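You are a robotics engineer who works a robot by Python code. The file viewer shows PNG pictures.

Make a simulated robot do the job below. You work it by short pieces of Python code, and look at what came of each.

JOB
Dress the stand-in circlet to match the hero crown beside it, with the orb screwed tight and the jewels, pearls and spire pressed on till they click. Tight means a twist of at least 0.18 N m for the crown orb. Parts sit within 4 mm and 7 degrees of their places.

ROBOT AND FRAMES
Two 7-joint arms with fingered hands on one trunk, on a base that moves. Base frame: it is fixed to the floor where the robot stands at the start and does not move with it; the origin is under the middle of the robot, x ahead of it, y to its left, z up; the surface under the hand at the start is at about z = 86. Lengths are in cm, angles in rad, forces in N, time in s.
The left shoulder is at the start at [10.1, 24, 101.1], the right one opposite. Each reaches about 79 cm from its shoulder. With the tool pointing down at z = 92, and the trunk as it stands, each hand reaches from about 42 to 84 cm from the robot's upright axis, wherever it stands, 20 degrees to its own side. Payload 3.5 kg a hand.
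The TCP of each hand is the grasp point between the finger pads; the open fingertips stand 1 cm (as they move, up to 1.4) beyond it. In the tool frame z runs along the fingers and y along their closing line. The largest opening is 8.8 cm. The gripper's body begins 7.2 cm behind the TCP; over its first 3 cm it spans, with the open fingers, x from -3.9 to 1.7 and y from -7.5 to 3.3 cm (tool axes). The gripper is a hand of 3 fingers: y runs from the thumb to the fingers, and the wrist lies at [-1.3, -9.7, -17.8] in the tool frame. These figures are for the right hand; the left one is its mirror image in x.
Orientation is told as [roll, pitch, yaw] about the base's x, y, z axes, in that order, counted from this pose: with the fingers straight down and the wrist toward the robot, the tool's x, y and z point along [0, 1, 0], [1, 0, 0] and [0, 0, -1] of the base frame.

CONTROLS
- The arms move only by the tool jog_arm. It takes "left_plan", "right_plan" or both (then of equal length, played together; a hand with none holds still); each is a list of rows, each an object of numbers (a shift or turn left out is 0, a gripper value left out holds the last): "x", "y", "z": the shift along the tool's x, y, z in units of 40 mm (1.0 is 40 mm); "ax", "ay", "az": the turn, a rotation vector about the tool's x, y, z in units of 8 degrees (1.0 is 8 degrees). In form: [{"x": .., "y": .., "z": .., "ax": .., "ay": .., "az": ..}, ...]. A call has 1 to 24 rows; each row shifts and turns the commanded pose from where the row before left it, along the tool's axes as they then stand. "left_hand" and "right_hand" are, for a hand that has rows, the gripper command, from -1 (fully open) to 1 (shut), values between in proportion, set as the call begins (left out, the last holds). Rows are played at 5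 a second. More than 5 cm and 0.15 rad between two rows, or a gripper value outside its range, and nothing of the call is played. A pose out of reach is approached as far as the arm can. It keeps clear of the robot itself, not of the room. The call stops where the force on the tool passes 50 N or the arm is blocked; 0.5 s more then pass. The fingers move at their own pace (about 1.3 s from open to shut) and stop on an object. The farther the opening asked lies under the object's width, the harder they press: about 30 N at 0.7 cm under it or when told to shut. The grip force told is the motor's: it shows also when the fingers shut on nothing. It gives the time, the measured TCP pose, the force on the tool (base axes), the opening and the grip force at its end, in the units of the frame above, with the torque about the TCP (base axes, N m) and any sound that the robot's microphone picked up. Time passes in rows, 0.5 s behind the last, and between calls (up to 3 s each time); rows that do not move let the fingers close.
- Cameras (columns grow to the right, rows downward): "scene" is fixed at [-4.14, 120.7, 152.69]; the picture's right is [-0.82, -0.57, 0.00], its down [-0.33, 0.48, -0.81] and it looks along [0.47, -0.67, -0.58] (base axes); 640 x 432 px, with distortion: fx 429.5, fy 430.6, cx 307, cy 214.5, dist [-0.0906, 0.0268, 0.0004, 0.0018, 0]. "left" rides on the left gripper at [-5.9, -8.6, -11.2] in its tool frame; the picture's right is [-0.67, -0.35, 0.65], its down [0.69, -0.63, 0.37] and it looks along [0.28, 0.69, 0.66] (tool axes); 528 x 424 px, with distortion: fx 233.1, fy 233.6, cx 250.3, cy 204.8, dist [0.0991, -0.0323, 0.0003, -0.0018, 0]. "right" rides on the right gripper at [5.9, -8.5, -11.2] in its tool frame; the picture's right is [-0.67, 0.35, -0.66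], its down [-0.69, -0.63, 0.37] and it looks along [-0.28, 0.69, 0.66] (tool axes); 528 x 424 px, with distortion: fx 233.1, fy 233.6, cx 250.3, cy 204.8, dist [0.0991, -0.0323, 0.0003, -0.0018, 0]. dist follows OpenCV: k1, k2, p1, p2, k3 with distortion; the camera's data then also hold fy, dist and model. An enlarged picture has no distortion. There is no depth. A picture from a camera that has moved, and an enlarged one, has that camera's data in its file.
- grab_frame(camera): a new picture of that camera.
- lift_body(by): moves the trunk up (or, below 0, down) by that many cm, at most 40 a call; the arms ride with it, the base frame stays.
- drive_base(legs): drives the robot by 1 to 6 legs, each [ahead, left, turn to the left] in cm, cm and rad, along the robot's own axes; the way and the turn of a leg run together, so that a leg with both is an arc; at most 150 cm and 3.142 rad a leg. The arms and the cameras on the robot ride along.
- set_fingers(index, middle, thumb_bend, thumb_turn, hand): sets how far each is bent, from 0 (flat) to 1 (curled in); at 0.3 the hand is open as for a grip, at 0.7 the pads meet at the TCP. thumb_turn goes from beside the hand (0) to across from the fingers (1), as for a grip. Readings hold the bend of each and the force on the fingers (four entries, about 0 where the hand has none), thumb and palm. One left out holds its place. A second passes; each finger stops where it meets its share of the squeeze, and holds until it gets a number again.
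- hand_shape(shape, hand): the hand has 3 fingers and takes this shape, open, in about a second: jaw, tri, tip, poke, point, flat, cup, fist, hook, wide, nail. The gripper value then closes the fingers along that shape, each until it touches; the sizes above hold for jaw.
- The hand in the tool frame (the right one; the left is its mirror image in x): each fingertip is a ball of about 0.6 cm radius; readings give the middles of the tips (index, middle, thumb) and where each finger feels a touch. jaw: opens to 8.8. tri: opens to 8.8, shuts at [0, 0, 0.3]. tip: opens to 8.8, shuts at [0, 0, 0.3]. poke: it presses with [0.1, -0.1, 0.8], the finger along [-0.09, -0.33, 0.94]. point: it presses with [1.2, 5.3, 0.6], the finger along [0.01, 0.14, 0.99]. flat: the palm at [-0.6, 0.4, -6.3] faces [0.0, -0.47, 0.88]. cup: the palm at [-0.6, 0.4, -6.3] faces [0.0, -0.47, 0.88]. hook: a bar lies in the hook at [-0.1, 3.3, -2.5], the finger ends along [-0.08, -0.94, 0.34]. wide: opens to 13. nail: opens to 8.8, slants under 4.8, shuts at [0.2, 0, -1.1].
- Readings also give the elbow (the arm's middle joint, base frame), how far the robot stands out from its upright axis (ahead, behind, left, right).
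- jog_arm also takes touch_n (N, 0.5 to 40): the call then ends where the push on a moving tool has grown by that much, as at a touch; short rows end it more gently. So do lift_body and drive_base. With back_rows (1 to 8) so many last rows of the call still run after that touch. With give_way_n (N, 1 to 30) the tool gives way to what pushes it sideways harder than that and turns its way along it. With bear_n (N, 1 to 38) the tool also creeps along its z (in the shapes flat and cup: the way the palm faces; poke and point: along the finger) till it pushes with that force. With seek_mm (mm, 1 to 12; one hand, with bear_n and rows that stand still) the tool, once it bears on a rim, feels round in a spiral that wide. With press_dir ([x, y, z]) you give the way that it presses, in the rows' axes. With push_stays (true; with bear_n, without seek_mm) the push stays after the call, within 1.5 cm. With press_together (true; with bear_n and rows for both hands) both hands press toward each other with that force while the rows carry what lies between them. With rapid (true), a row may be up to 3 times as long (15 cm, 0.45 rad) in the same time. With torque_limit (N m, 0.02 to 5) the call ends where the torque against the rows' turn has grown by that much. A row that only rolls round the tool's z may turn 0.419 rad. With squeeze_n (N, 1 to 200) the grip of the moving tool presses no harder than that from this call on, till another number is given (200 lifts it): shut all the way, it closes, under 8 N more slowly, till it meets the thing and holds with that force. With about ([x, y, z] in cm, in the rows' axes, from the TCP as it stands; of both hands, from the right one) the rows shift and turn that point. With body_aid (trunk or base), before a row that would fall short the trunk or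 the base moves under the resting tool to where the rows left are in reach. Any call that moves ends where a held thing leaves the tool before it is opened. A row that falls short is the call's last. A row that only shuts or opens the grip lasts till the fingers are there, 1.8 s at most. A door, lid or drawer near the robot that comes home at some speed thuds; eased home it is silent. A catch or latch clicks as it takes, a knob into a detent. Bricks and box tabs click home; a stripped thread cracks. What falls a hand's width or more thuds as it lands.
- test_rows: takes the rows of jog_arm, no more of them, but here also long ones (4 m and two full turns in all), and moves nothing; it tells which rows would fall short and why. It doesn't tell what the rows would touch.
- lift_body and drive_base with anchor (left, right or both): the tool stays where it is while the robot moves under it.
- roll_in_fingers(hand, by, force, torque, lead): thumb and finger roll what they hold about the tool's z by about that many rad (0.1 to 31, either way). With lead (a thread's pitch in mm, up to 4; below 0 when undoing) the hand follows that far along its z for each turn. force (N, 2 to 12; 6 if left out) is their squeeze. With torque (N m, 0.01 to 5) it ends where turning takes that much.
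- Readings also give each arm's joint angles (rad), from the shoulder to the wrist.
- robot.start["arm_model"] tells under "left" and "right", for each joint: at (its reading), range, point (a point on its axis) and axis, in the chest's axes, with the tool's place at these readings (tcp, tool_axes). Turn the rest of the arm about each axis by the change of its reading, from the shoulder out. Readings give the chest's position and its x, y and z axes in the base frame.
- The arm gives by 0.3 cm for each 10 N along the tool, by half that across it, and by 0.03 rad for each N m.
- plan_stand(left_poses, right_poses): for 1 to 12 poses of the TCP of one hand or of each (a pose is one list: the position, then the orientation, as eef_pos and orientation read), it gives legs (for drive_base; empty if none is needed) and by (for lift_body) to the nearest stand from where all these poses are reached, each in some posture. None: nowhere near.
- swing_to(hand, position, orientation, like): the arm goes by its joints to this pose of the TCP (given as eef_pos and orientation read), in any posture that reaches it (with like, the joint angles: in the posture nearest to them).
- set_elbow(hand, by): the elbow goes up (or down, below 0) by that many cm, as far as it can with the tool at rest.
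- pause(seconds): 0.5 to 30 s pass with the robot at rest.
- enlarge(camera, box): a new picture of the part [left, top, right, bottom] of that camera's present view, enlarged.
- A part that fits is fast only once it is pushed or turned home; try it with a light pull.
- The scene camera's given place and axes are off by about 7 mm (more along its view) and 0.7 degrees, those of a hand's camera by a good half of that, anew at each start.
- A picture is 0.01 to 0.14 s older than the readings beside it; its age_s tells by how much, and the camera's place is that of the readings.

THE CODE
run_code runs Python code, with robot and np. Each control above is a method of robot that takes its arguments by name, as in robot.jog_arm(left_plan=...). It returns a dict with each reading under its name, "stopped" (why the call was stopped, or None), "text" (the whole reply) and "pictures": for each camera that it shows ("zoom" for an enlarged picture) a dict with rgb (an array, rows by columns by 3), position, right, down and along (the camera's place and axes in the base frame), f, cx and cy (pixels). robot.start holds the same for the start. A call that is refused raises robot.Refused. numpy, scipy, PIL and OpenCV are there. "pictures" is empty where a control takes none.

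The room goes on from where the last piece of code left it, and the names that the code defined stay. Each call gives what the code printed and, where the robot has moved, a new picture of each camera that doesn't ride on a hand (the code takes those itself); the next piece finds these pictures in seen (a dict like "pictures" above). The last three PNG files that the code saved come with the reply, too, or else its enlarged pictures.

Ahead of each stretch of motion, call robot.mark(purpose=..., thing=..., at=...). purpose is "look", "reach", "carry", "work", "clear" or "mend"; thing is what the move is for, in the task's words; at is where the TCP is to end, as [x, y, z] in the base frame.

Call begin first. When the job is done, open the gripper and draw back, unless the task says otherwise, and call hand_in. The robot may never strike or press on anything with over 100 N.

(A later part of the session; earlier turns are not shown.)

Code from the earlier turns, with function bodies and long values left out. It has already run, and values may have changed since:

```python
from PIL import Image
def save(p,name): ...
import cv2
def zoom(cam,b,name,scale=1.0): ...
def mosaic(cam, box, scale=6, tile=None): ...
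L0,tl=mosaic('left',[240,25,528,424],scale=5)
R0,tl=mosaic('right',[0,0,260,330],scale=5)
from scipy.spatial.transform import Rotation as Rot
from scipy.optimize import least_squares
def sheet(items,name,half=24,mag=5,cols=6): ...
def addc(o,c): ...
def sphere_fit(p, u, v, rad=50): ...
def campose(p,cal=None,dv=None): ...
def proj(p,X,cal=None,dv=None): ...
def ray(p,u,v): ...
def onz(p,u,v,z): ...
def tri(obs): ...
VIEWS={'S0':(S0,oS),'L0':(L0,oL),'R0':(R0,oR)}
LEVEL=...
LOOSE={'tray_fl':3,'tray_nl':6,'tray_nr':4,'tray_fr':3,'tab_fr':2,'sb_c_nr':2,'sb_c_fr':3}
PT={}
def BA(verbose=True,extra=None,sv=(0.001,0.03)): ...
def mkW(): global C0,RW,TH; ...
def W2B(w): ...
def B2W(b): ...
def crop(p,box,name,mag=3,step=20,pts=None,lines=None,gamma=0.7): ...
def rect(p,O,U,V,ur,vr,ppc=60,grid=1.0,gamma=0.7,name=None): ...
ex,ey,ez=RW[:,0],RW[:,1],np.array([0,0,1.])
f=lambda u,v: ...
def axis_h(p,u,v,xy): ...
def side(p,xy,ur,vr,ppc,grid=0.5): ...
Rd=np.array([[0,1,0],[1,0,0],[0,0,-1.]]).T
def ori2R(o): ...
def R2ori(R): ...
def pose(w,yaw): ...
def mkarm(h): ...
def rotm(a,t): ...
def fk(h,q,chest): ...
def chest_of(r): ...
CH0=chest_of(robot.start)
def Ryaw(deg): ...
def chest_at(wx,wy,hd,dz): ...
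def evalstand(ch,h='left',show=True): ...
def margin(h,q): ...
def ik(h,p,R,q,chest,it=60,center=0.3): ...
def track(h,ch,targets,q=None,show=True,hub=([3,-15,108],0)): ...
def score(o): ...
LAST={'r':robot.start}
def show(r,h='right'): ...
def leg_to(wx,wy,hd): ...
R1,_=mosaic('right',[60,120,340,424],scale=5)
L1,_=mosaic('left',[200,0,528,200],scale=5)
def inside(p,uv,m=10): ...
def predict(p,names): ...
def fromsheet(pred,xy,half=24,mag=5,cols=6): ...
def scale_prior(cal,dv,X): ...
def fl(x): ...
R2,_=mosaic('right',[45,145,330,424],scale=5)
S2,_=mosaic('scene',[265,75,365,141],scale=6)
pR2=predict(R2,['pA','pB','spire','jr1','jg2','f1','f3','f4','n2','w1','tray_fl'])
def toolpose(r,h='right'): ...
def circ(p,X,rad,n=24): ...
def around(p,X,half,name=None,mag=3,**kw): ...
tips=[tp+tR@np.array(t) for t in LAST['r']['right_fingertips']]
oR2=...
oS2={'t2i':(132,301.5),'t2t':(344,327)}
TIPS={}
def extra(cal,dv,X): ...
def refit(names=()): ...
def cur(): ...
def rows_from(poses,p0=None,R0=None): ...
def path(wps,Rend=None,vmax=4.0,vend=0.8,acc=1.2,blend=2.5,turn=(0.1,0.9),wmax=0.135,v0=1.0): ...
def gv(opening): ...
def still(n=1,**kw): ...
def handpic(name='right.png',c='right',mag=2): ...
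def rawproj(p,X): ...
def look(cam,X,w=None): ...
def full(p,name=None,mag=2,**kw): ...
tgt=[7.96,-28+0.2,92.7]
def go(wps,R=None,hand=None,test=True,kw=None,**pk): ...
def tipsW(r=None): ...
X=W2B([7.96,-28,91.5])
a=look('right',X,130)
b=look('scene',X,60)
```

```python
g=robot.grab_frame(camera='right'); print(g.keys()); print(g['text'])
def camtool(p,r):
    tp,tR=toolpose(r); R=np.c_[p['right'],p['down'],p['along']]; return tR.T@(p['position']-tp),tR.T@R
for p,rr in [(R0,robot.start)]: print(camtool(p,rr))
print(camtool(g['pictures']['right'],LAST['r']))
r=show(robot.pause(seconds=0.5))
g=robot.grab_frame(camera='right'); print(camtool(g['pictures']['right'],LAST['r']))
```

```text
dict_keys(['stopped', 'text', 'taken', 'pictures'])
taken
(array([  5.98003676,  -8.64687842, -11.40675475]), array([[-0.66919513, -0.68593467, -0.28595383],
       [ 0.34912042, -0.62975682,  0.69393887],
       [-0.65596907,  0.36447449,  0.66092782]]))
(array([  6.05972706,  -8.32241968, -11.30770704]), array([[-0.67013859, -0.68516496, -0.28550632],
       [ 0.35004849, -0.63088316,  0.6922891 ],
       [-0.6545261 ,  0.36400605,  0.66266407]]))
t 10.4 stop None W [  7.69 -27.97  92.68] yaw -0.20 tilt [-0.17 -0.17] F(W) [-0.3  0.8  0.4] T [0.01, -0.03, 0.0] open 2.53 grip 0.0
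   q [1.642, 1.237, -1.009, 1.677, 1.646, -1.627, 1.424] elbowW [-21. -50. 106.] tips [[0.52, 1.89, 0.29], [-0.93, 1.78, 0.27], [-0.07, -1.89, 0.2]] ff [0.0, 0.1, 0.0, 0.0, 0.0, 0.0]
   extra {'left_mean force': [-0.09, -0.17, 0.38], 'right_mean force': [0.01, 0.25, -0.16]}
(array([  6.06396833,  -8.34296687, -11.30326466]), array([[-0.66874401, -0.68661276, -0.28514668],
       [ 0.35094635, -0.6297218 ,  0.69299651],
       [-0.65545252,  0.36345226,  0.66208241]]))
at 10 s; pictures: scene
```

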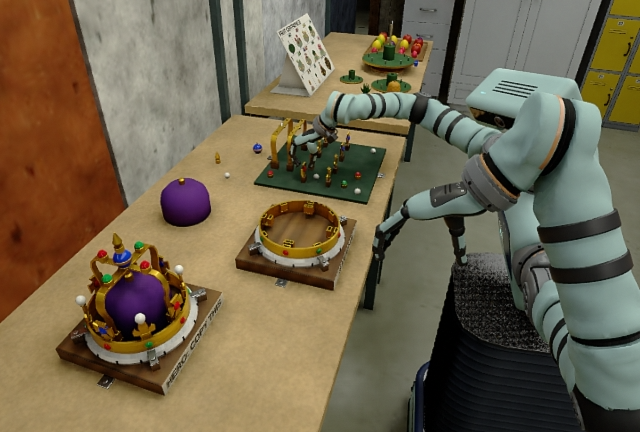

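```python
for p,pos,o in [(R1,[25.38,46.65,119.74],[-0.003,0.003,0.401]),(R2,[58.48,32.18,104.96],[0.002,-0.004,0.303])]:
    print(np.round(camtool(p,{'right_eef_pos':pos,'right_orientation':o})[0],2))
print(robot.start['pictures'].keys())
for p,pos,o in [(L0,[36.45, 38.23, 117.88],[0.0, -0.001, 0.0]),(L1,[7.15, 79.5, 118.09],[-0.001,0.001,0.401])]:
    print(np.round(camtool(p,{'right_eef_pos':pos,'right_orientation':o})[0],2))
r=LAST['r']; x,R,P,A=fk('right',r['right_joint angles'],chest_of(r)); print(B2W(x),B2W(r['right_eef_pos']))
x,R,P,A=fk('right',robot.start['right_joint angles'],CH0); print(x,robot.start['right_eef_pos'])
x,R,P,A=fk('right',[1.904, 1.215, -0.988, 1.494, 1.895, -1.873, 1.388],(np.array([-5.45, 32.69, 102.05]),np.array([[0.8757, 0.3703, -0.3098], [-0.3897, 0.921, -0.0006], [0.2851, 0.1212, 0.9508]]).T)); print(B2W(x),B2W([58.48, 32.18, 104.96]))
print(r['chest position'],r['chest axes'])
def crossmodel(t=0.18):
    # outline in (u,z) about the centre, both faces
    arm=[(-0.33,0.3),(-1.07,1.9),(1.07,1.9),(0.33,0.3)]
    out=[]
    for k in range(4):
        c,s=np.cos(k*np.pi/2),np.sin(k*np.pi/2)
        for f_ in (-t,t): out.append([np.array([f_,c*u-s*z,s*u+c*z]) for u,z in arm])
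    for f_ in (-t,t): out.append([np.array([f_,u,z]) for u,z in [(-.55,-1.9),(-.55,-4.2),(.55,-4.2),(.55,-1.9)]])
    return out
def place(model,pos,R=None):
    R=RW if R is None else R
    return [[pos+R@x for x in L] for L in model]
a=look('right',X,130); b=look('scene',X,60)
ln=place(crossmodel(),W2B([7.95,-28,91.05]))
full(a,'a.png',lines=ln+[circ(a,t,0.6) for t in tipsW()]); full(b,'b.png',lines=ln+[circ(b,t,0.6) for t in tipsW()]);
```

```text
[  6.04  -8.46 -11.44]
[  5.91  -8.54 -11.46]
dict_keys(['scene', 'right', 'left'])
[ -5.88  -8.59 -11.29]
[ -5.84  -8.56 -11.2 ]
[  7.53469448 -28.10311438  92.97276525] [  7.69484889 -27.96992533  92.68      ]
[ 40.10460948   0.72630908 120.10293955] [40.59, 0.83, 119.73]
[  7.45902741 -28.4163106  105.21412172] [  7.80040233 -28.03441154 104.96      ]
[-5.44, 32.69, 102.05] [[0.8757, 0.3703, -0.3098], [-0.3897, 0.921, -0.0005], [0.2852, 0.1212, 0.9508]]
at 10 s; pictures: a.png, b.png
```

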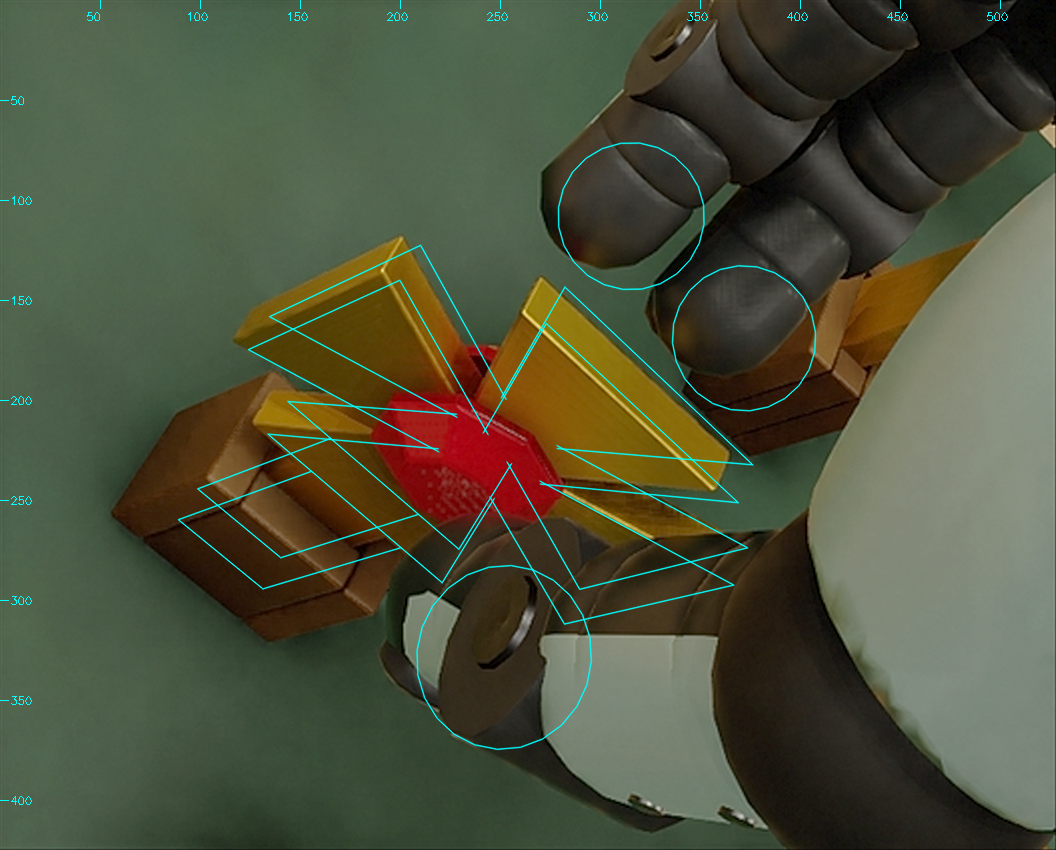

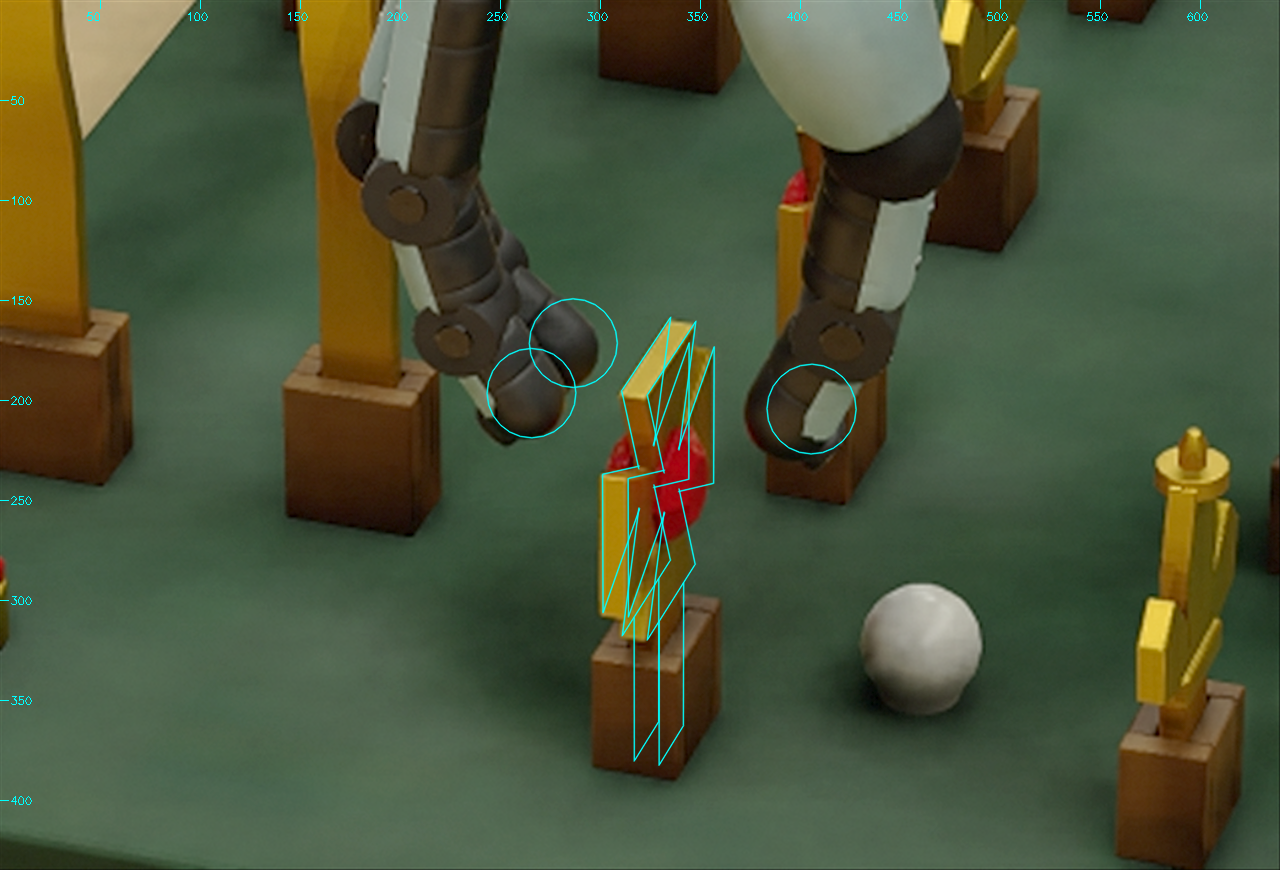

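```python
tho=np.radians(17.316690504483528); Ro=Rot.from_euler('z',tho).as_matrix()
psw=Ro@np.array([7.97,-28,105])+[42.52280303,56.40577043,0]; Rsw=Ro@Rd
prd=np.array([58.48,32.18,104.96]); Rrd=ori2R([0.002,-0.004,0.303])
CMD=[psw+Rsw@Rrd.T@(W2B(tgt)-prd),Rsw@Rrd.T@Ryaw(0)]
def camoff(p,pose):
    R=np.c_[p['right'],p['down'],p['along']]; return pose[1].T@(p['position']-pose[0]),pose[1].T@R
o1=camoff(R2,(psw,Rsw)); o2=camoff(a,CMD)
print(B2W(CMD[0])); print(o1,o2,sep='\n')
print(Rot.from_matrix(o1[1]@o2[1].T).as_rotvec())
A3,_=mosaic('right',[60,150,300,424],scale=5)
pA3=predict(A3,['pA','pB','spire','jr1','f1','f2','tray_fl'])
sheet([(n,A3,*uv) for n,uv in pA3.items()],'a.png',half=80,mag=1.5 if 0 else 2,cols=4)
handpic();
```

```text
[  7.85791059 -27.94709675  92.73901566]
(array([  6.00552635,  -8.53513924, -11.4       ]), array([[-0.67178857, -0.68365132, -0.28544348],
       [ 0.34550022, -0.63004834,  0.69545919],
       [-0.6553    ,  0.3685    ,  0.6594    ]]))
(array([  6.07460939,  -8.50077061, -11.22922467]), array([[-0.66902668, -0.68529032, -0.28765319],
       [ 0.34850849, -0.63119174,  0.69288968],
       [-0.65646403,  0.36339832,  0.66110925]]))
[-0.00404371  0.00382601  0.00047781]
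at 10 s; pictures: a.png, right.png
```

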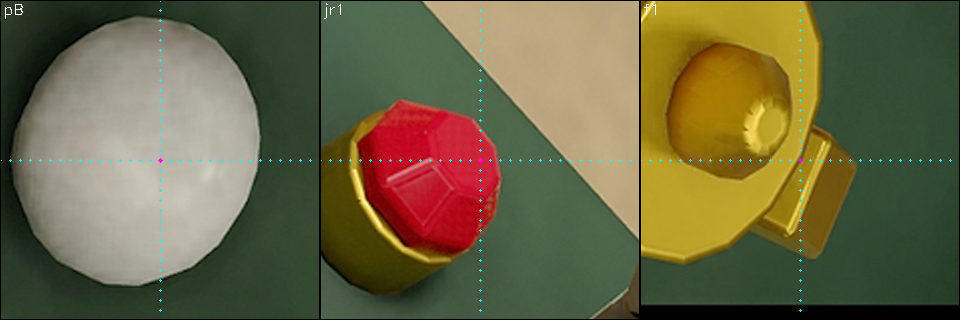

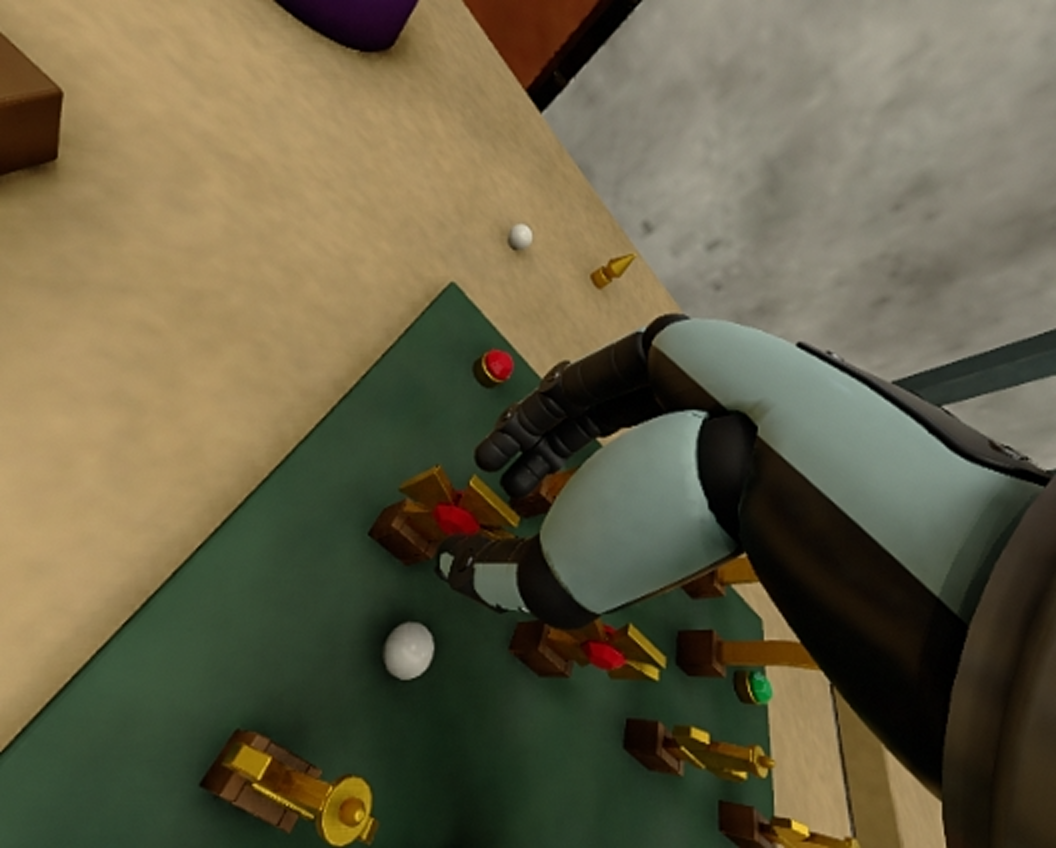

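```python
A3,_=mosaic('right',[150,100,400,424],scale=5)
pA3=predict(A3,['pA','pB','spire','jr1','f1','f3','jg2'])
for n,t in zip(['t3i','t3m'],tipsW()): pA3[n]=tuple(proj(A3,t))
pA3['c1']=tuple(proj(A3,W2B([7.95-.18,-28+1.07,92.95]))); pA3['c2']=tuple(proj(A3,W2B([7.95-.18,-28-1.07,92.95])))
sheet([(n,A3,*uv) for n,uv in pA3.items()],'a.png',half=60,mag=2,cols=6)
```

```text
at 10 s; pictures: a.png
```

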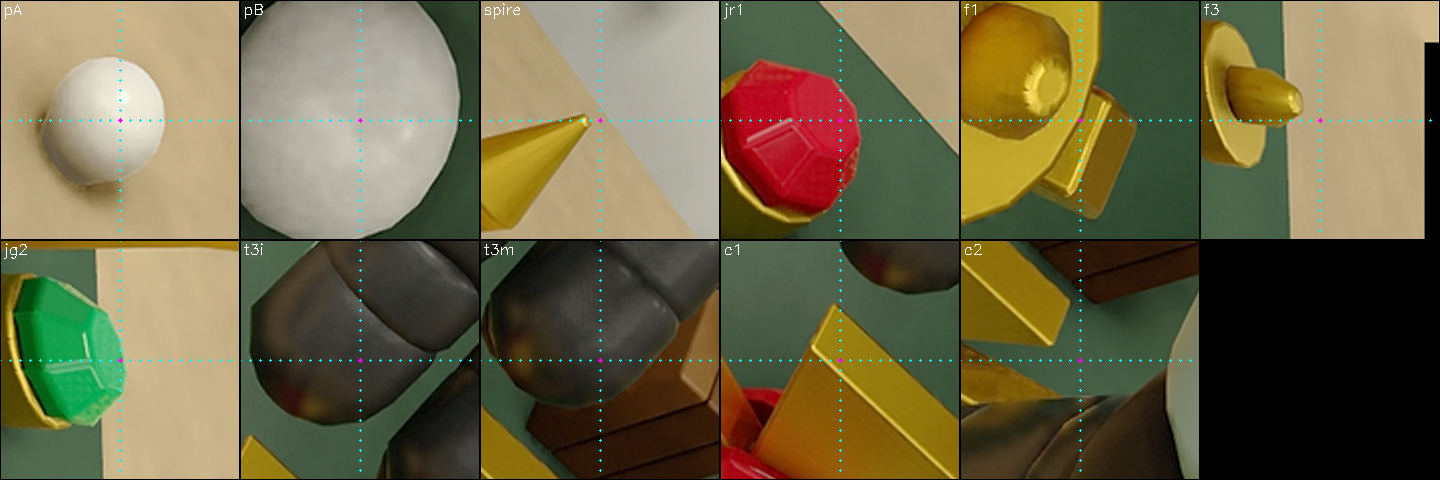

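```python
oA3=fromsheet(pA3,{'pA':(106,120),'spire':(586,119),'jr1':(823,131),'f1':(1048,88),'f3':(1296,103),'jg2':(107,351),'t3i':(330,345),'t3m':(561,330)},half=60,mag=2)
oA3['pB']=sphere_fit(A3,pA3['pB'][0]-12,pA3['pB'][1]-4,rad=90)[:2]
MT=np.array([5.95,-8.5,-11.3]); MR=Rot.from_matrix(np.array([[-0.6692,-0.6859,-0.2860],[0.3495,-0.6302,0.6935],[-0.6558,0.3643,0.6613]])).as_matrix()
def tool_from_cam(p,usedv=True):
    R=Rot.from_matrix(np.c_[p['right'],p['down'],p['along']]).as_matrix(); C=np.array(p['position'])
    if usedv and p.get('dv') is not None: C=C+p['dv'][3:]; R=Rot.from_rotvec(p['dv'][:3]).as_matrix()@R
    Rt=R@MR.T; return C-Rt@MT,Rt
tp,tR=tool_from_cam(R2,False)
for n,t in zip(['t2i','t2m','t2t'],[[0.53, 4.84, 0.19], [-0.91, 4.96, 0.33], [0.06, -4.9, 0.16]]): TIPS[n]=('R2',tp+tR@np.array(t))
tp,tR=tool_from_cam(A3,False)
for n,t in zip(['t3i','t3m'],LAST['r']['right_fingertips']): TIPS[n]=('A3',tp+tR@np.array(t)); PT[n]=TIPS[n][1].copy(); LEVEL.append([n]); LOOSE[n]=2
VIEWS['A3']=(A3,oA3)
b['sig']=1.5; VIEWS['S3']=(b,{'t3i':(260,198),'t3m':(277,174)})
def refit(names=(),sv=(0.002,0.12)):
    s=BA(False,extra=extra,sv=sv); mkW()
    for k in VIEWS:
        if 'dv' in VIEWS[k][0]: d=VIEWS[k][0]['dv']; print(k,np.round(RW.T@d[:3],4),np.round(RW.T@d[3:],2))
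    for n in names: print(n,np.round(B2W(PT[n]),2))
refit(['f1','f4','hole','pA','aN_im','sb_nl'])
for n in TIPS: print(n,np.round(RW.T@(PT[n]-TIPS[n][1]),2))
print('cmd',B2W(CMD[0]),'cam',B2W(tool_from_cam(A3,False)[0]),'fit',B2W(tool_from_cam(A3)[0]),'read',B2W(cur()[0]))
print('cmd',B2W(psw),'cam',B2W(tool_from_cam(R2,False)[0]),'fit',B2W(tool_from_cam(R2)[0]),'read',B2W(prd))
```

```text
S0 rms 0.38 {}
L0 rms 0.24 {}
R0 rms 0.26 {}
R1 rms 0.39 {}
L1 rms 0.24 {}
R2 rms 0.75 {'jr1': (1.7, 2.0)}
S2 rms 0.77 {}
A3 rms 0.78 {'pA': (0.1, 1.7), 'jr1': (0.0, -2.1)}
S3 rms 1.23 {'t3m': (2.3, -0.0)}
{'scene': array([-0.0011,  0.0017, -0.0049,  0.0236, -0.295 , -0.3495]), 'left': array([-0.0009, -0.0043,  0.0042, -0.5409,  0.1223,  0.6602]), 'right': array([-0.0045,  0.009 , -0.0006, -0.1339, -0.1611,  0.5496])}
C0 [42.58329725 56.54263115  0.        ] TH 17.461980935723098
L0 [ 0.0004 -0.0007 -0.0003] [ 0.1  -0.01  0.02]
R0 [-0.001  -0.0002  0.0001] [ 0.07 -0.02  0.01]
R1 [-0.0036  0.0001  0.0005] [-0.12  0.03 -0.08]
L1 [0.0007 0.0003 0.0002] [-0.04  0.07 -0.01]
R2 [-0.0006 -0.0006 -0.    ] [ 0.03 -0.01 -0.13]
A3 [ 0.0032  0.0004 -0.0018] [-0.04 -0.05  0.19]
f1 [  0.49 -28.    93.23]
f4 [  7.95 -52.    93.23]
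hole [ 13.99 -40.01  98.45]
pA [ 31.31 -24.46  86.87]
aN_im [-6.72 -0.82 93.61]
sb_nl [-8.34  8.35 91.41]
t2i [ 0.1  -0.01 -0.08]
t2m [ 0.08 -0.01 -0.07]
t2t [-0.05 -0.06 -0.13]
t3i [-0.1  -0.07  0.13]
t3m [-0.06  0.01  0.12]
cmd [  7.91118252 -27.92284149  92.73901566] cam [  7.89965066 -27.82290724  92.67300201] fit [  7.84711695 -27.84886359  92.83906512] read [  7.74809067 -27.94545364  92.68      ]
cmd [  7.80019754 -28.13252125 105.        ] cam [  7.79733428 -28.06242877 105.11654595] fit [  7.8338107  -28.08321745 104.99406283] read [  7.85355843 -28.01007988 104.96      ]
at 10 s; pictures: none, as the robot has not moved
```

```python
def cur(): return CMD[0].copy(),CMD[1].copy()
def integ(rows):
    p,R=CMD
    for w in rows:
        p=p+R@(4*np.array([w.get(k,0) for k in 'xyz'])); R=R@Rot.from_rotvec(np.radians(8)*np.array([w.get(k,0) for k in ['ax','ay','az']])).as_matrix()
    CMD[0],CMD[1]=p,R
def resync(r,orient=False):
    p=robot.grab_frame(camera='right')['pictures']['right']; tp,tR=tool_from_cam(p,False); rp,rR=toolpose(r)
    CMD[0]=(tp+rp)/2
    if orient: CMD[1]=Rot.from_matrix(np.array([tR,rR])).mean().as_matrix()
def jog(rows,**kw):
    r=robot.jog_arm(right_plan=rows,**kw); print(len(rows),'rows',end=' '); show(r)
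    integ(rows)
    if r['stopped'] or 'bear_n' in kw or 'give_way_n' in kw:
        old=CMD[0].copy(); resync(r); print('   resync; planned',np.round(B2W(old),2),'now',np.round(B2W(CMD[0]),2))
    else: print('   cmd',np.round(B2W(CMD[0]),2))
    return r
def go(wps,R=None,hand=None,test=True,kw=None,tail=0,**pk):
    poses=path(wps,R,**pk); rows=rows_from(poses)+[{}]*tail; kw=dict(kw or {})
    if hand is not None: kw['right_hand']=hand
    assert len(rows)<=48,len(rows)
    chunks=[rows] if len(rows)<=24 else [rows[:len(rows)//2],rows[len(rows)//2:]]
    for c in chunks:
        if test:
            t=robot.test_rows(right_plan=c)['text']
            if 'every row is in reach' not in t: print('TEST:',t); raise RuntimeError('rows fall short')
        r=jog(c,**kw)
        if r['stopped']: break
    return r
def tipsW(r=None):
    r=r or LAST['r']; tp,tR=CMD; return [tp+tR@np.array(t) for t in r['right_fingertips']]
robot.mark(purpose='reach',thing='red cross',at=fl(W2B([7.96,-27.85,92.7])))
r=go([[7.96,-27.85,92.7]],Ryaw(0),hand=1,kw=dict(squeeze_n=12),tail=4)
print(r['text'][r['text'].find('right_eef'):])
a=look('right',X,130); b=look('scene',X,60)
ln=place(crossmodel(),W2B([7.96,-28,91.18]))
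full(a,'a.png',lines=ln); full(b,'b.png',lines=ln+[circ(b,t,0.6) for t in tipsW()]);
```

```text
5 rows t 11.8 stop None W [  8.01 -27.85  92.7 ] yaw -0.27 tilt [-0.17 -0.17] F(W) [ 1.5 -0.   0.8] T [-0.01, 0.0, 0.01] open 0.0 grip 4.2
   q [1.642, 1.237, -1.009, 1.676, 1.646, -1.627, 1.424] elbowW [-21. -50. 106.] tips [[0.5, 0.5, 0.42], [-0.93, 0.54, 0.32], [-0.04, -0.92, 0.36]] ff [2.2, 0.4, 0.0, 0.1, 1.1, 0.0]
   extra {'left_mean force': [0.21, -0.02, -0.06], 'right_mean force': [0.5, 0.04, 0.17], 'right_touch': [[0.5, 0.04, 0.4], [-0.8, 0.12, 0.33], [0.02, -0.28, 0.35]], "right joints allow a turn about the tool's z of": [1.745, -1.92]}
   cmd [  7.96 -27.85  92.7 ]
right_eef_pos: [58.58, 32.38, 92.7]
right_orientation: [-0.003, 0.003, 0.3]
right_ft_force: [1.4, 0.4, 0.8]
right_mean force: [0.5, 0.04, 0.17]
right_wrist_torque: [-0.01, 0.0, 0.01]
right_opening: 0.0
right_gripper_force: 4.2
right_shape: jaw
right_bend: [0.67, 0.7, 0.69, 1.0]
right_finger forces: [2.2, 0.4, 0.0, 0.1, 1.1, 0.0]
right_fingertips: [[0.5, 0.5, 0.42], [-0.93, 0.54, 0.32], [-0.04, -0.92, 0.36]]
right_touch: [[0.5, 0.04, 0.4], [-0.8, 0.12, 0.33], [0.02, -0.28, 0.35]]
right_joint angles: [1.642, 1.237, -1.009, 1.676, 1.646, -1.627, 1.424]
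right_elbow: [37.5, 2.58, 105.56]
right joints allow a turn about the tool's z of: [1.745, -1.92]
trunk travel left (down, up): [-11.1, 34.4]
robot x, y, heading: [-11.48, 30.3, 0.402]
stands out: [69.4, 25.9, 58.2, 51.1]
chest position: [-5.42, 32.7, 102.05]
chest axes: [[0.8756, 0.3703, -0.31], [-0.3897, 0.9209, -0.0005], [0.2853, 0.1213, 0.9507]]
at 12 s; pictures: scene, a.png, b.png
```

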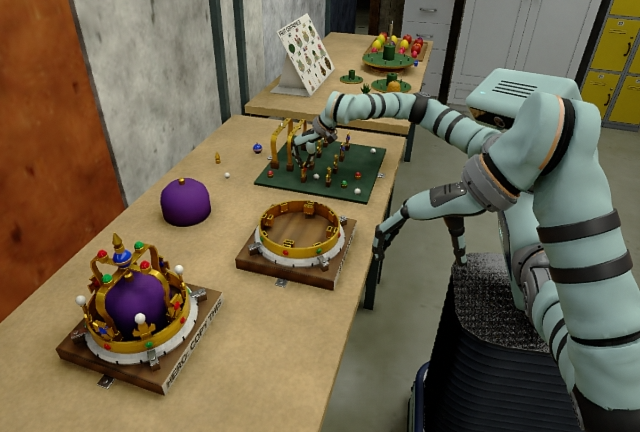

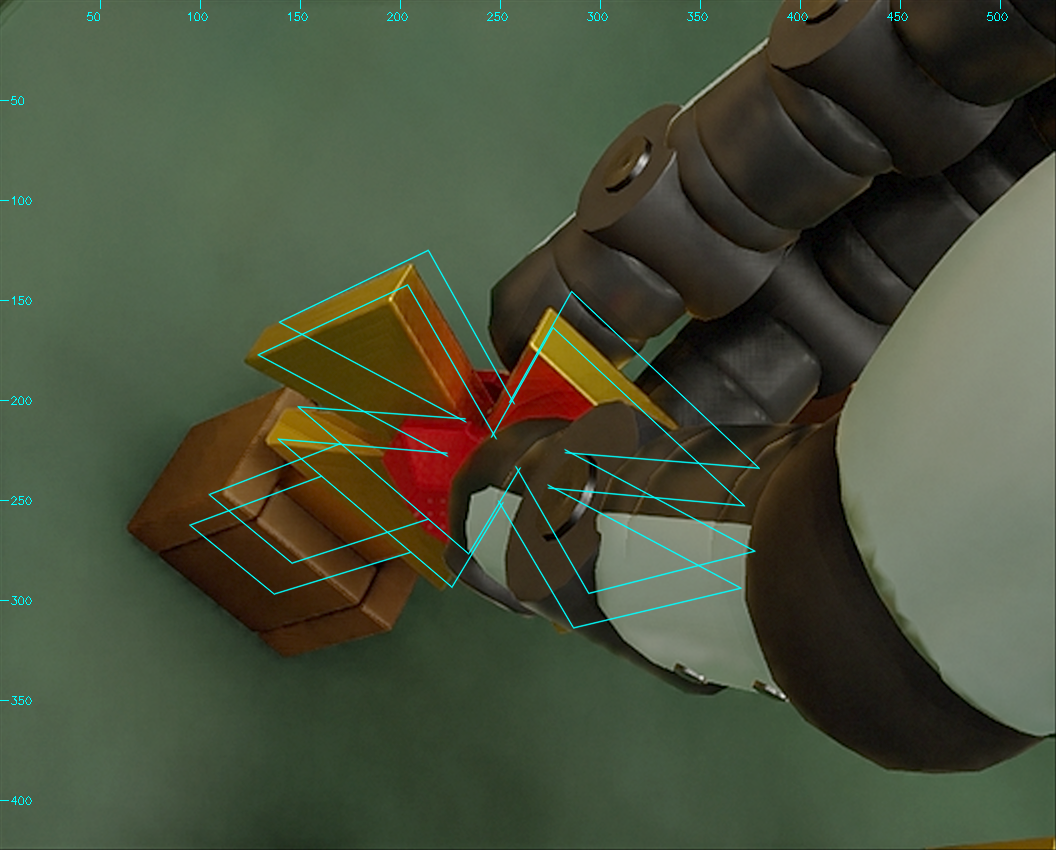

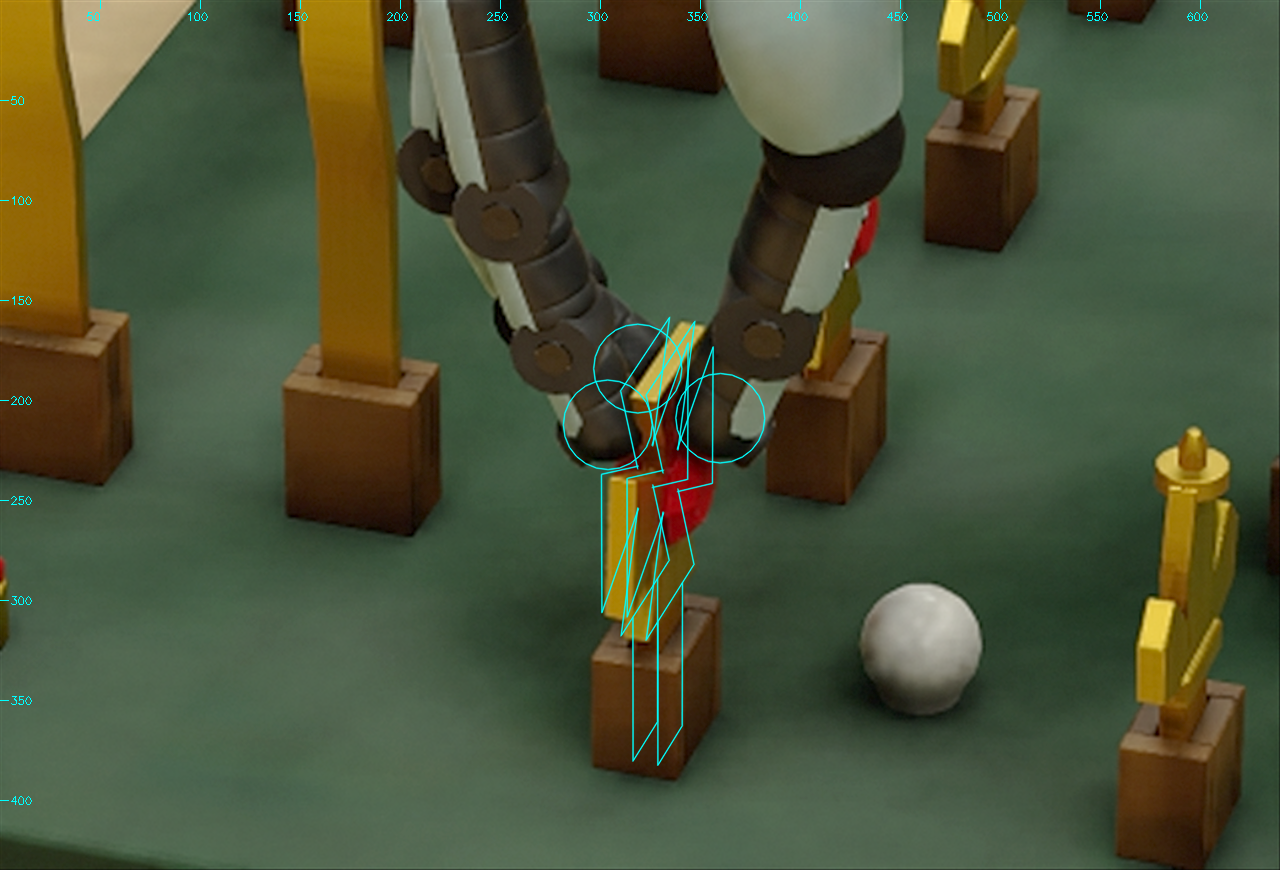

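```python
robot.mark(purpose='carry',thing='red cross',at=fl(W2B([8.8,0.15,97.3])))
r=go([[7.96,-27.85,97.0]],vmax=1.5,v0=0.5,acc=0.6)
X=W2B([7.96,-28,91.18+4.3-1])
a=look('right',X,130); b=look('scene',X,60)
ln=place(crossmodel(),W2B([7.96,-28,91.18+4.3]))
full(a,'a.png',lines=ln); full(b,'b.png',lines=ln);
```

```text
4 rows t 13.2 stop None W [  7.99 -27.85  97.04] yaw -0.27 tilt [-0.29 -0.17] F(W) [ 0.5 -0.8  0.2] T [0.02, -0.03, -0.03] open 0.0 grip 8.2
   q [1.73, 1.23, -0.995, 1.618, 1.74, -1.714, 1.407] elbowW [-21. -49. 107.] tips [[0.44, 0.44, 0.44], [-1.03, 0.5, 0.26], [-0.03, -0.78, 0.28]] ff [5.5, 3.7, 0.0, 0.0, 8.7, 0.0]
   extra {'right_touch': [[0.58, -0.02, 0.42], [-0.94, 0.14, 0.28], [0.09, -0.37, 0.37]], "right joints allow a turn about the tool's z of": [1.745, -1.92]}
   cmd [  7.96 -27.85  97.  ]
at 13 s; pictures: scene, a.png, b.png
```

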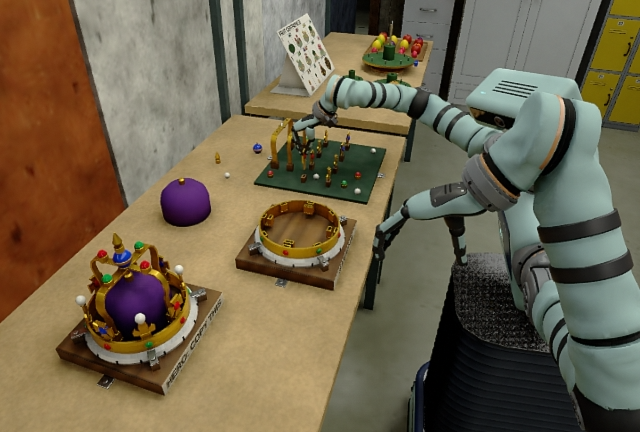

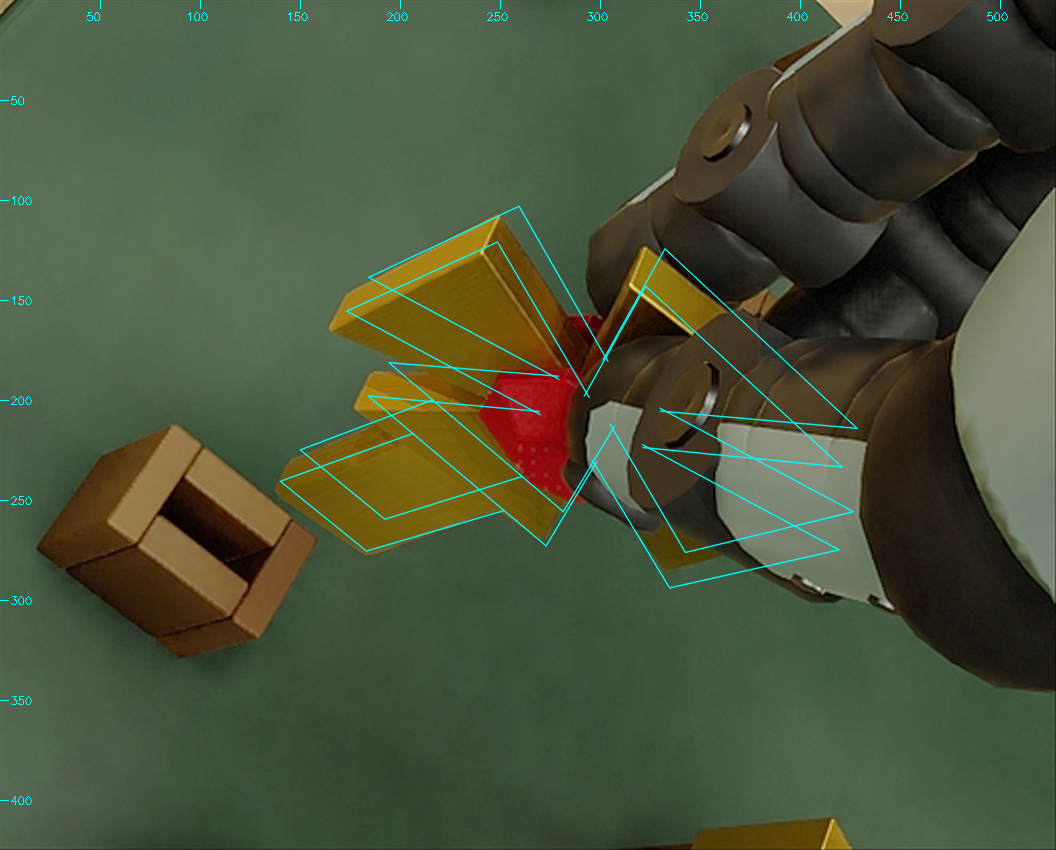

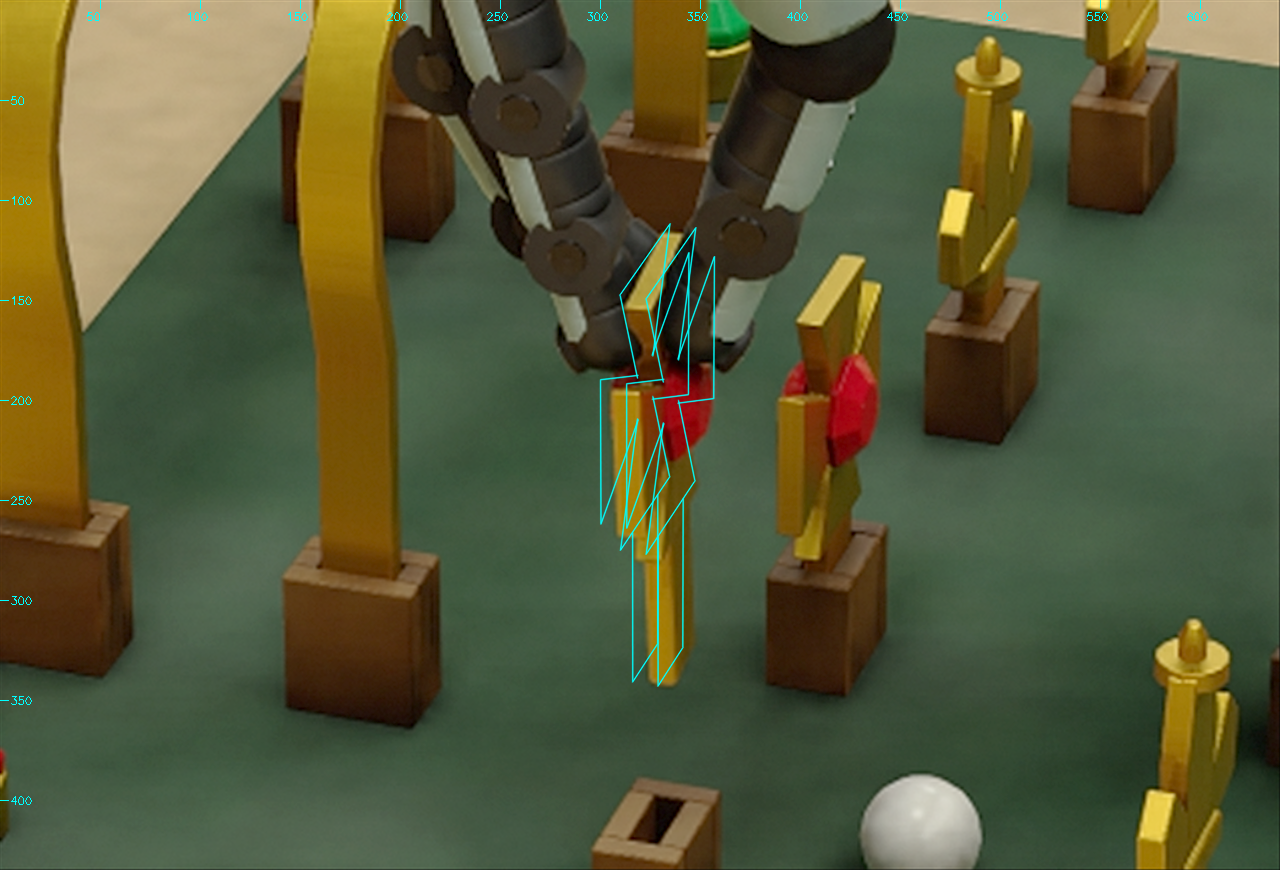

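```python
a2=look('right',W2B([7.9,-28,93]),75); b2=look('scene',W2B([7.9,-28,93.5]),45)
full(a2,'a.png',mag=2.5,step=20,gamma=0.55); crop(b2,[220,40,420,400],'b.png',mag=3.5,step=20,gamma=0.6);
```

```text
at 13 s; pictures: a.png, b.png
```

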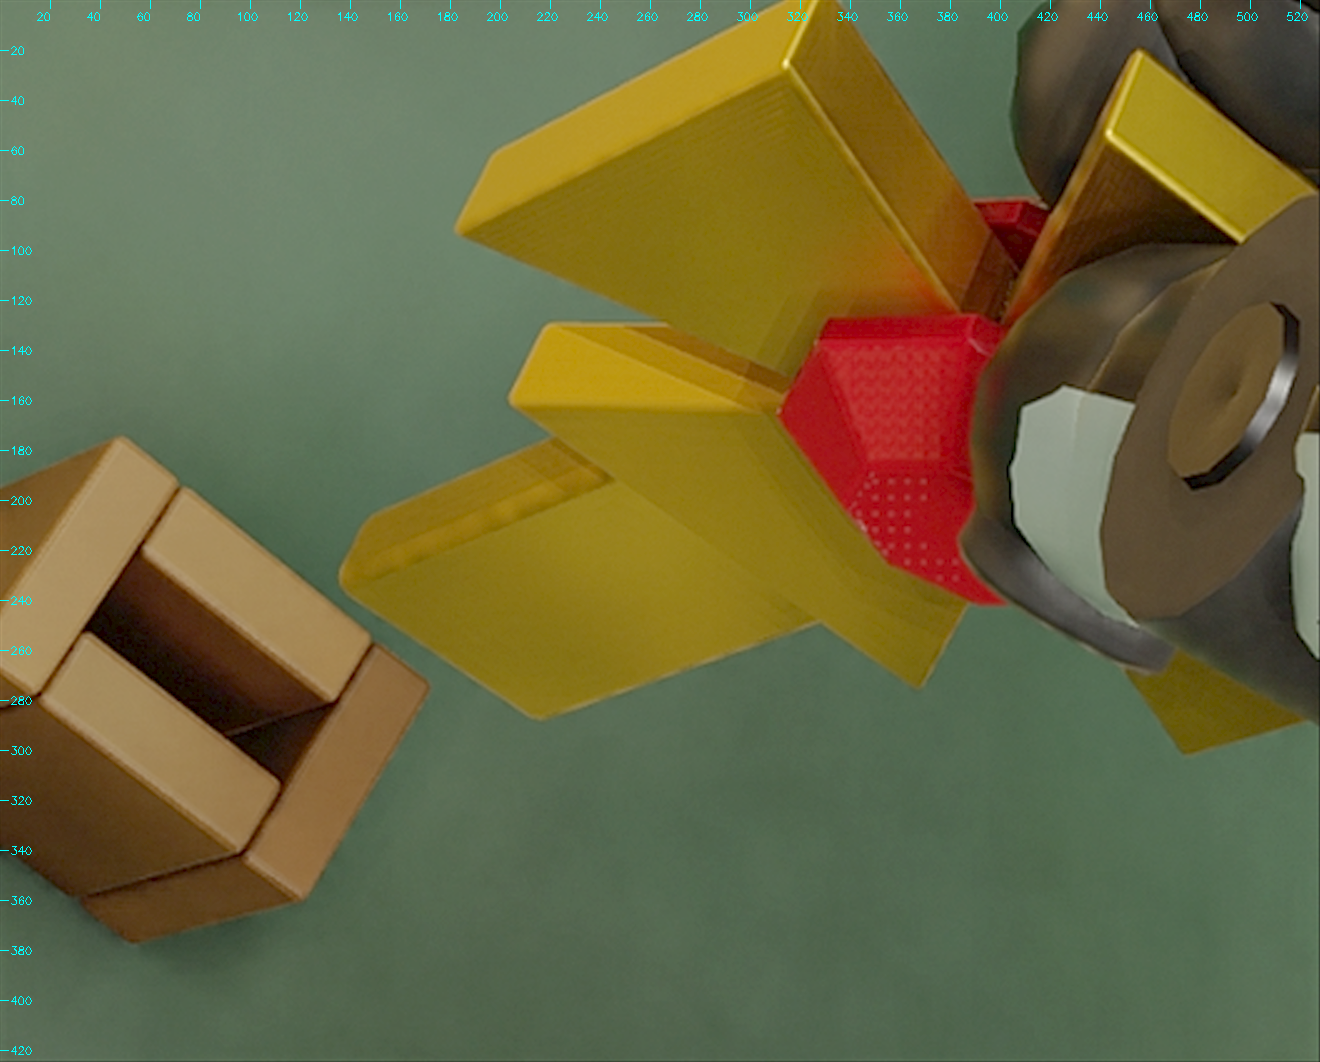

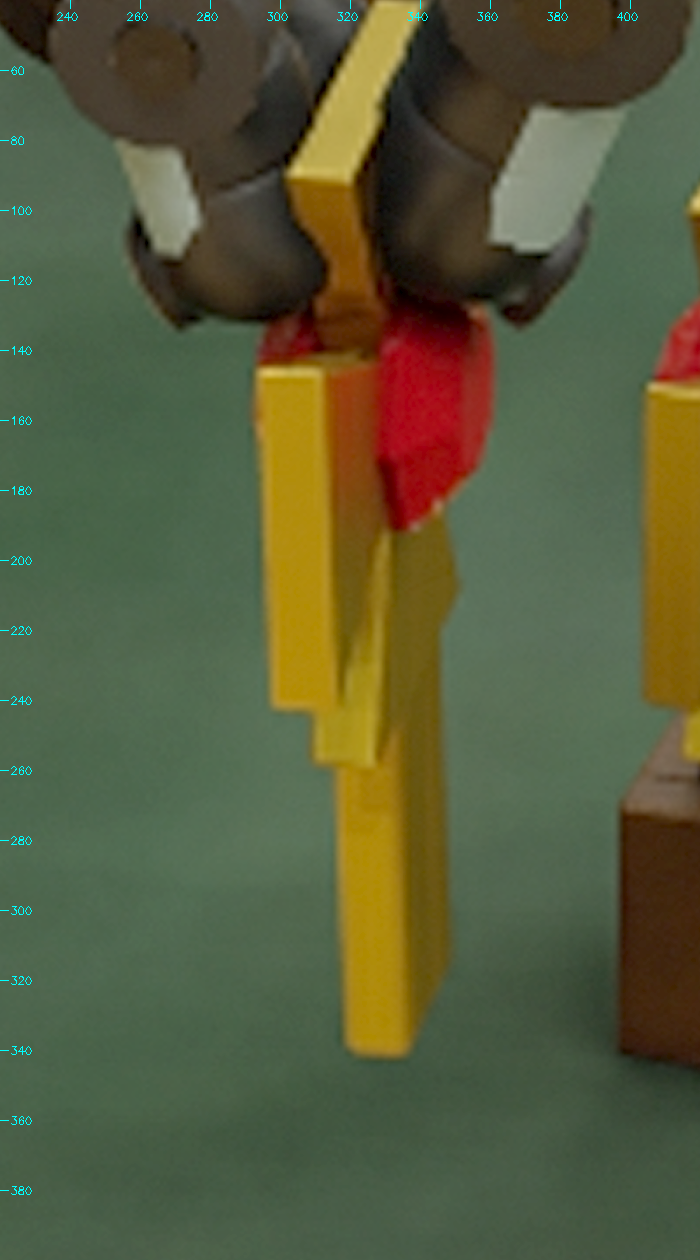

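```python
def cmd_view(p):
    """replace the noisy camera pose by the commanded tool pose + mount"""
    q=dict(p); R=CMD[1]@MR; C=CMD[0]+CMD[1]@MT
    Rr=Rot.from_matrix(np.array([R,np.c_[p['right'],p['down'],p['along']]])).mean().as_matrix()
    q.update(position=(C*0.6+0.4*np.array(p['position'])),right=Rr[:,0],down=Rr[:,1],along=Rr[:,2]); q.pop('dv',None); return q
a2=cmd_view(a2)
ha=[((-1,'A','B'),(787,66)),((-1,'A','-B'),(455,233)),((1,'A','-B'),(492,153)),((-1,'B','-A'),(508,402)),((1,'B','-A'),(546,323)),((-1,'-B','-A'),(920,689)),((-1,'B','A'),(1107,133)),((1,'B','A'),(1138,48)),((-1,'-A','-B'),(1186,755)),((-1,'w','-L'),(334,587)),((1,'w','-L'),(366,515)),((-1,'-w','-L'),(538,722))]
sb=[((1,'A','B'),(257,368)),((-1,'A','B'),(325,370)),((1,'A','-B'),(272,709)),((-1,'A','-B'),(337,711)),((1,'B','A'),(289,178)),((-1,'B','A'),(352,180)),((1,'B','-A'),(314,764)),((-1,'B','-A'),(378,767)),((1,'w','-L'),(346,1055)),((-1,'w','-L'),(409,1057)),((-1,'-w','-L'),(452,955))]
hh=[((1,1,0),(121,436)),((1,-1,0),(430,685)),((-1,-1,0),(303,900)),((1,1,1),(143,549)),((1,-1,1),(336,702)),((-1,-1,1),(281,786)),((-1,1,1),(87,631))]
def res(x):
    d=dict(zip(['t','A','B','w','L'],x[6:11])); R=RW@Rot.from_rotvec(x[3:6]).as_matrix(); c=W2B(x[:3]); dv=x[11:17]
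    P=lambda k:c+R@np.array([k[0]*d['t'],eval(k[1],{},d),eval(k[2],{},d)])
    r=[(proj(a2,P(k),dv=dv)-np.array(uv)/2.5)/0.8 for k,uv in ha]+[(proj(b2,P(k))-(np.array(uv)/3.5+[220,40]))/0.7 for k,uv in sb]
    r+=[(proj(a2,W2B([7.97+k[0]*x[17+2*k[2]],-28+k[1]*x[18+2*k[2]],x[21]]),dv=dv)-np.array(uv)/2.5)/0.8 for k,uv in hh]
    return np.r_[np.concatenate(r),dv[:3]/0.002,dv[3:]/0.08]
s=least_squares(res,[7.8,-28,95.3,0,0,0,.18,1.9,1.07,.55,4.2,0,0,0,0,0,0,.65,1,.25,.6,88.8])
print(np.round(s.x[:3],2),np.round(np.degrees(s.x[3:6]),2),np.round(s.x[6:11],3),np.round(s.x[11:17],3),np.round(s.x[17:],3)); print(np.round(s.fun,1))
xfit=s.x.copy()
ims=[rect(R1,W2B([0,0,PT['aN_im'][2]]),-ey,ex,(-1.5,1.5),(-9.6,-6.4),ppc=200,grid=0.25),rect(L0,W2B([0,0,PT['aN_im'][2]]),-ey,ex,(-1.5,1.5),(-9.6,-6.4),ppc=200,grid=0.25)]
Image.fromarray(np.hstack(ims)).save('a.png')
```

```text
[  7.89 -27.96  95.37] [-0.53  2.01  4.95] [0.182 1.882 1.082 0.572 4.063] [-0.002  0.001 -0.001  0.032 -0.001 -0.031] [ 0.6    1.008  0.237  0.615 88.827]
[-0.2 -0.6 -0.6  0.1  1.3  0.8 -0.2 -0.3 -0.1  0.5 -0.1  0.  -0.7  0.   0.8 -0.5 -0.7 -0.6 -1.2 -0.   1.4 -0.7  0.3  1.3  1.7 -0.1 -0.3  1.1  1.5 -0.7  0.5  0.6 -0.4 -1.5 -0.4 -0.3 -0.5 -0.2 -1.3
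  0.6  0.2 -1.5 -0.5 -0.2 -0.4  2.1  0.7  0.4  0.8  0.5 -0.1 -0.1 -0.4 -0.3 -0.9 -0.4  0.4 -0.3 -0.6  0.3 -1.   0.3 -0.4  0.4 -0.  -0.4]
at 13 s; pictures: a.png
```

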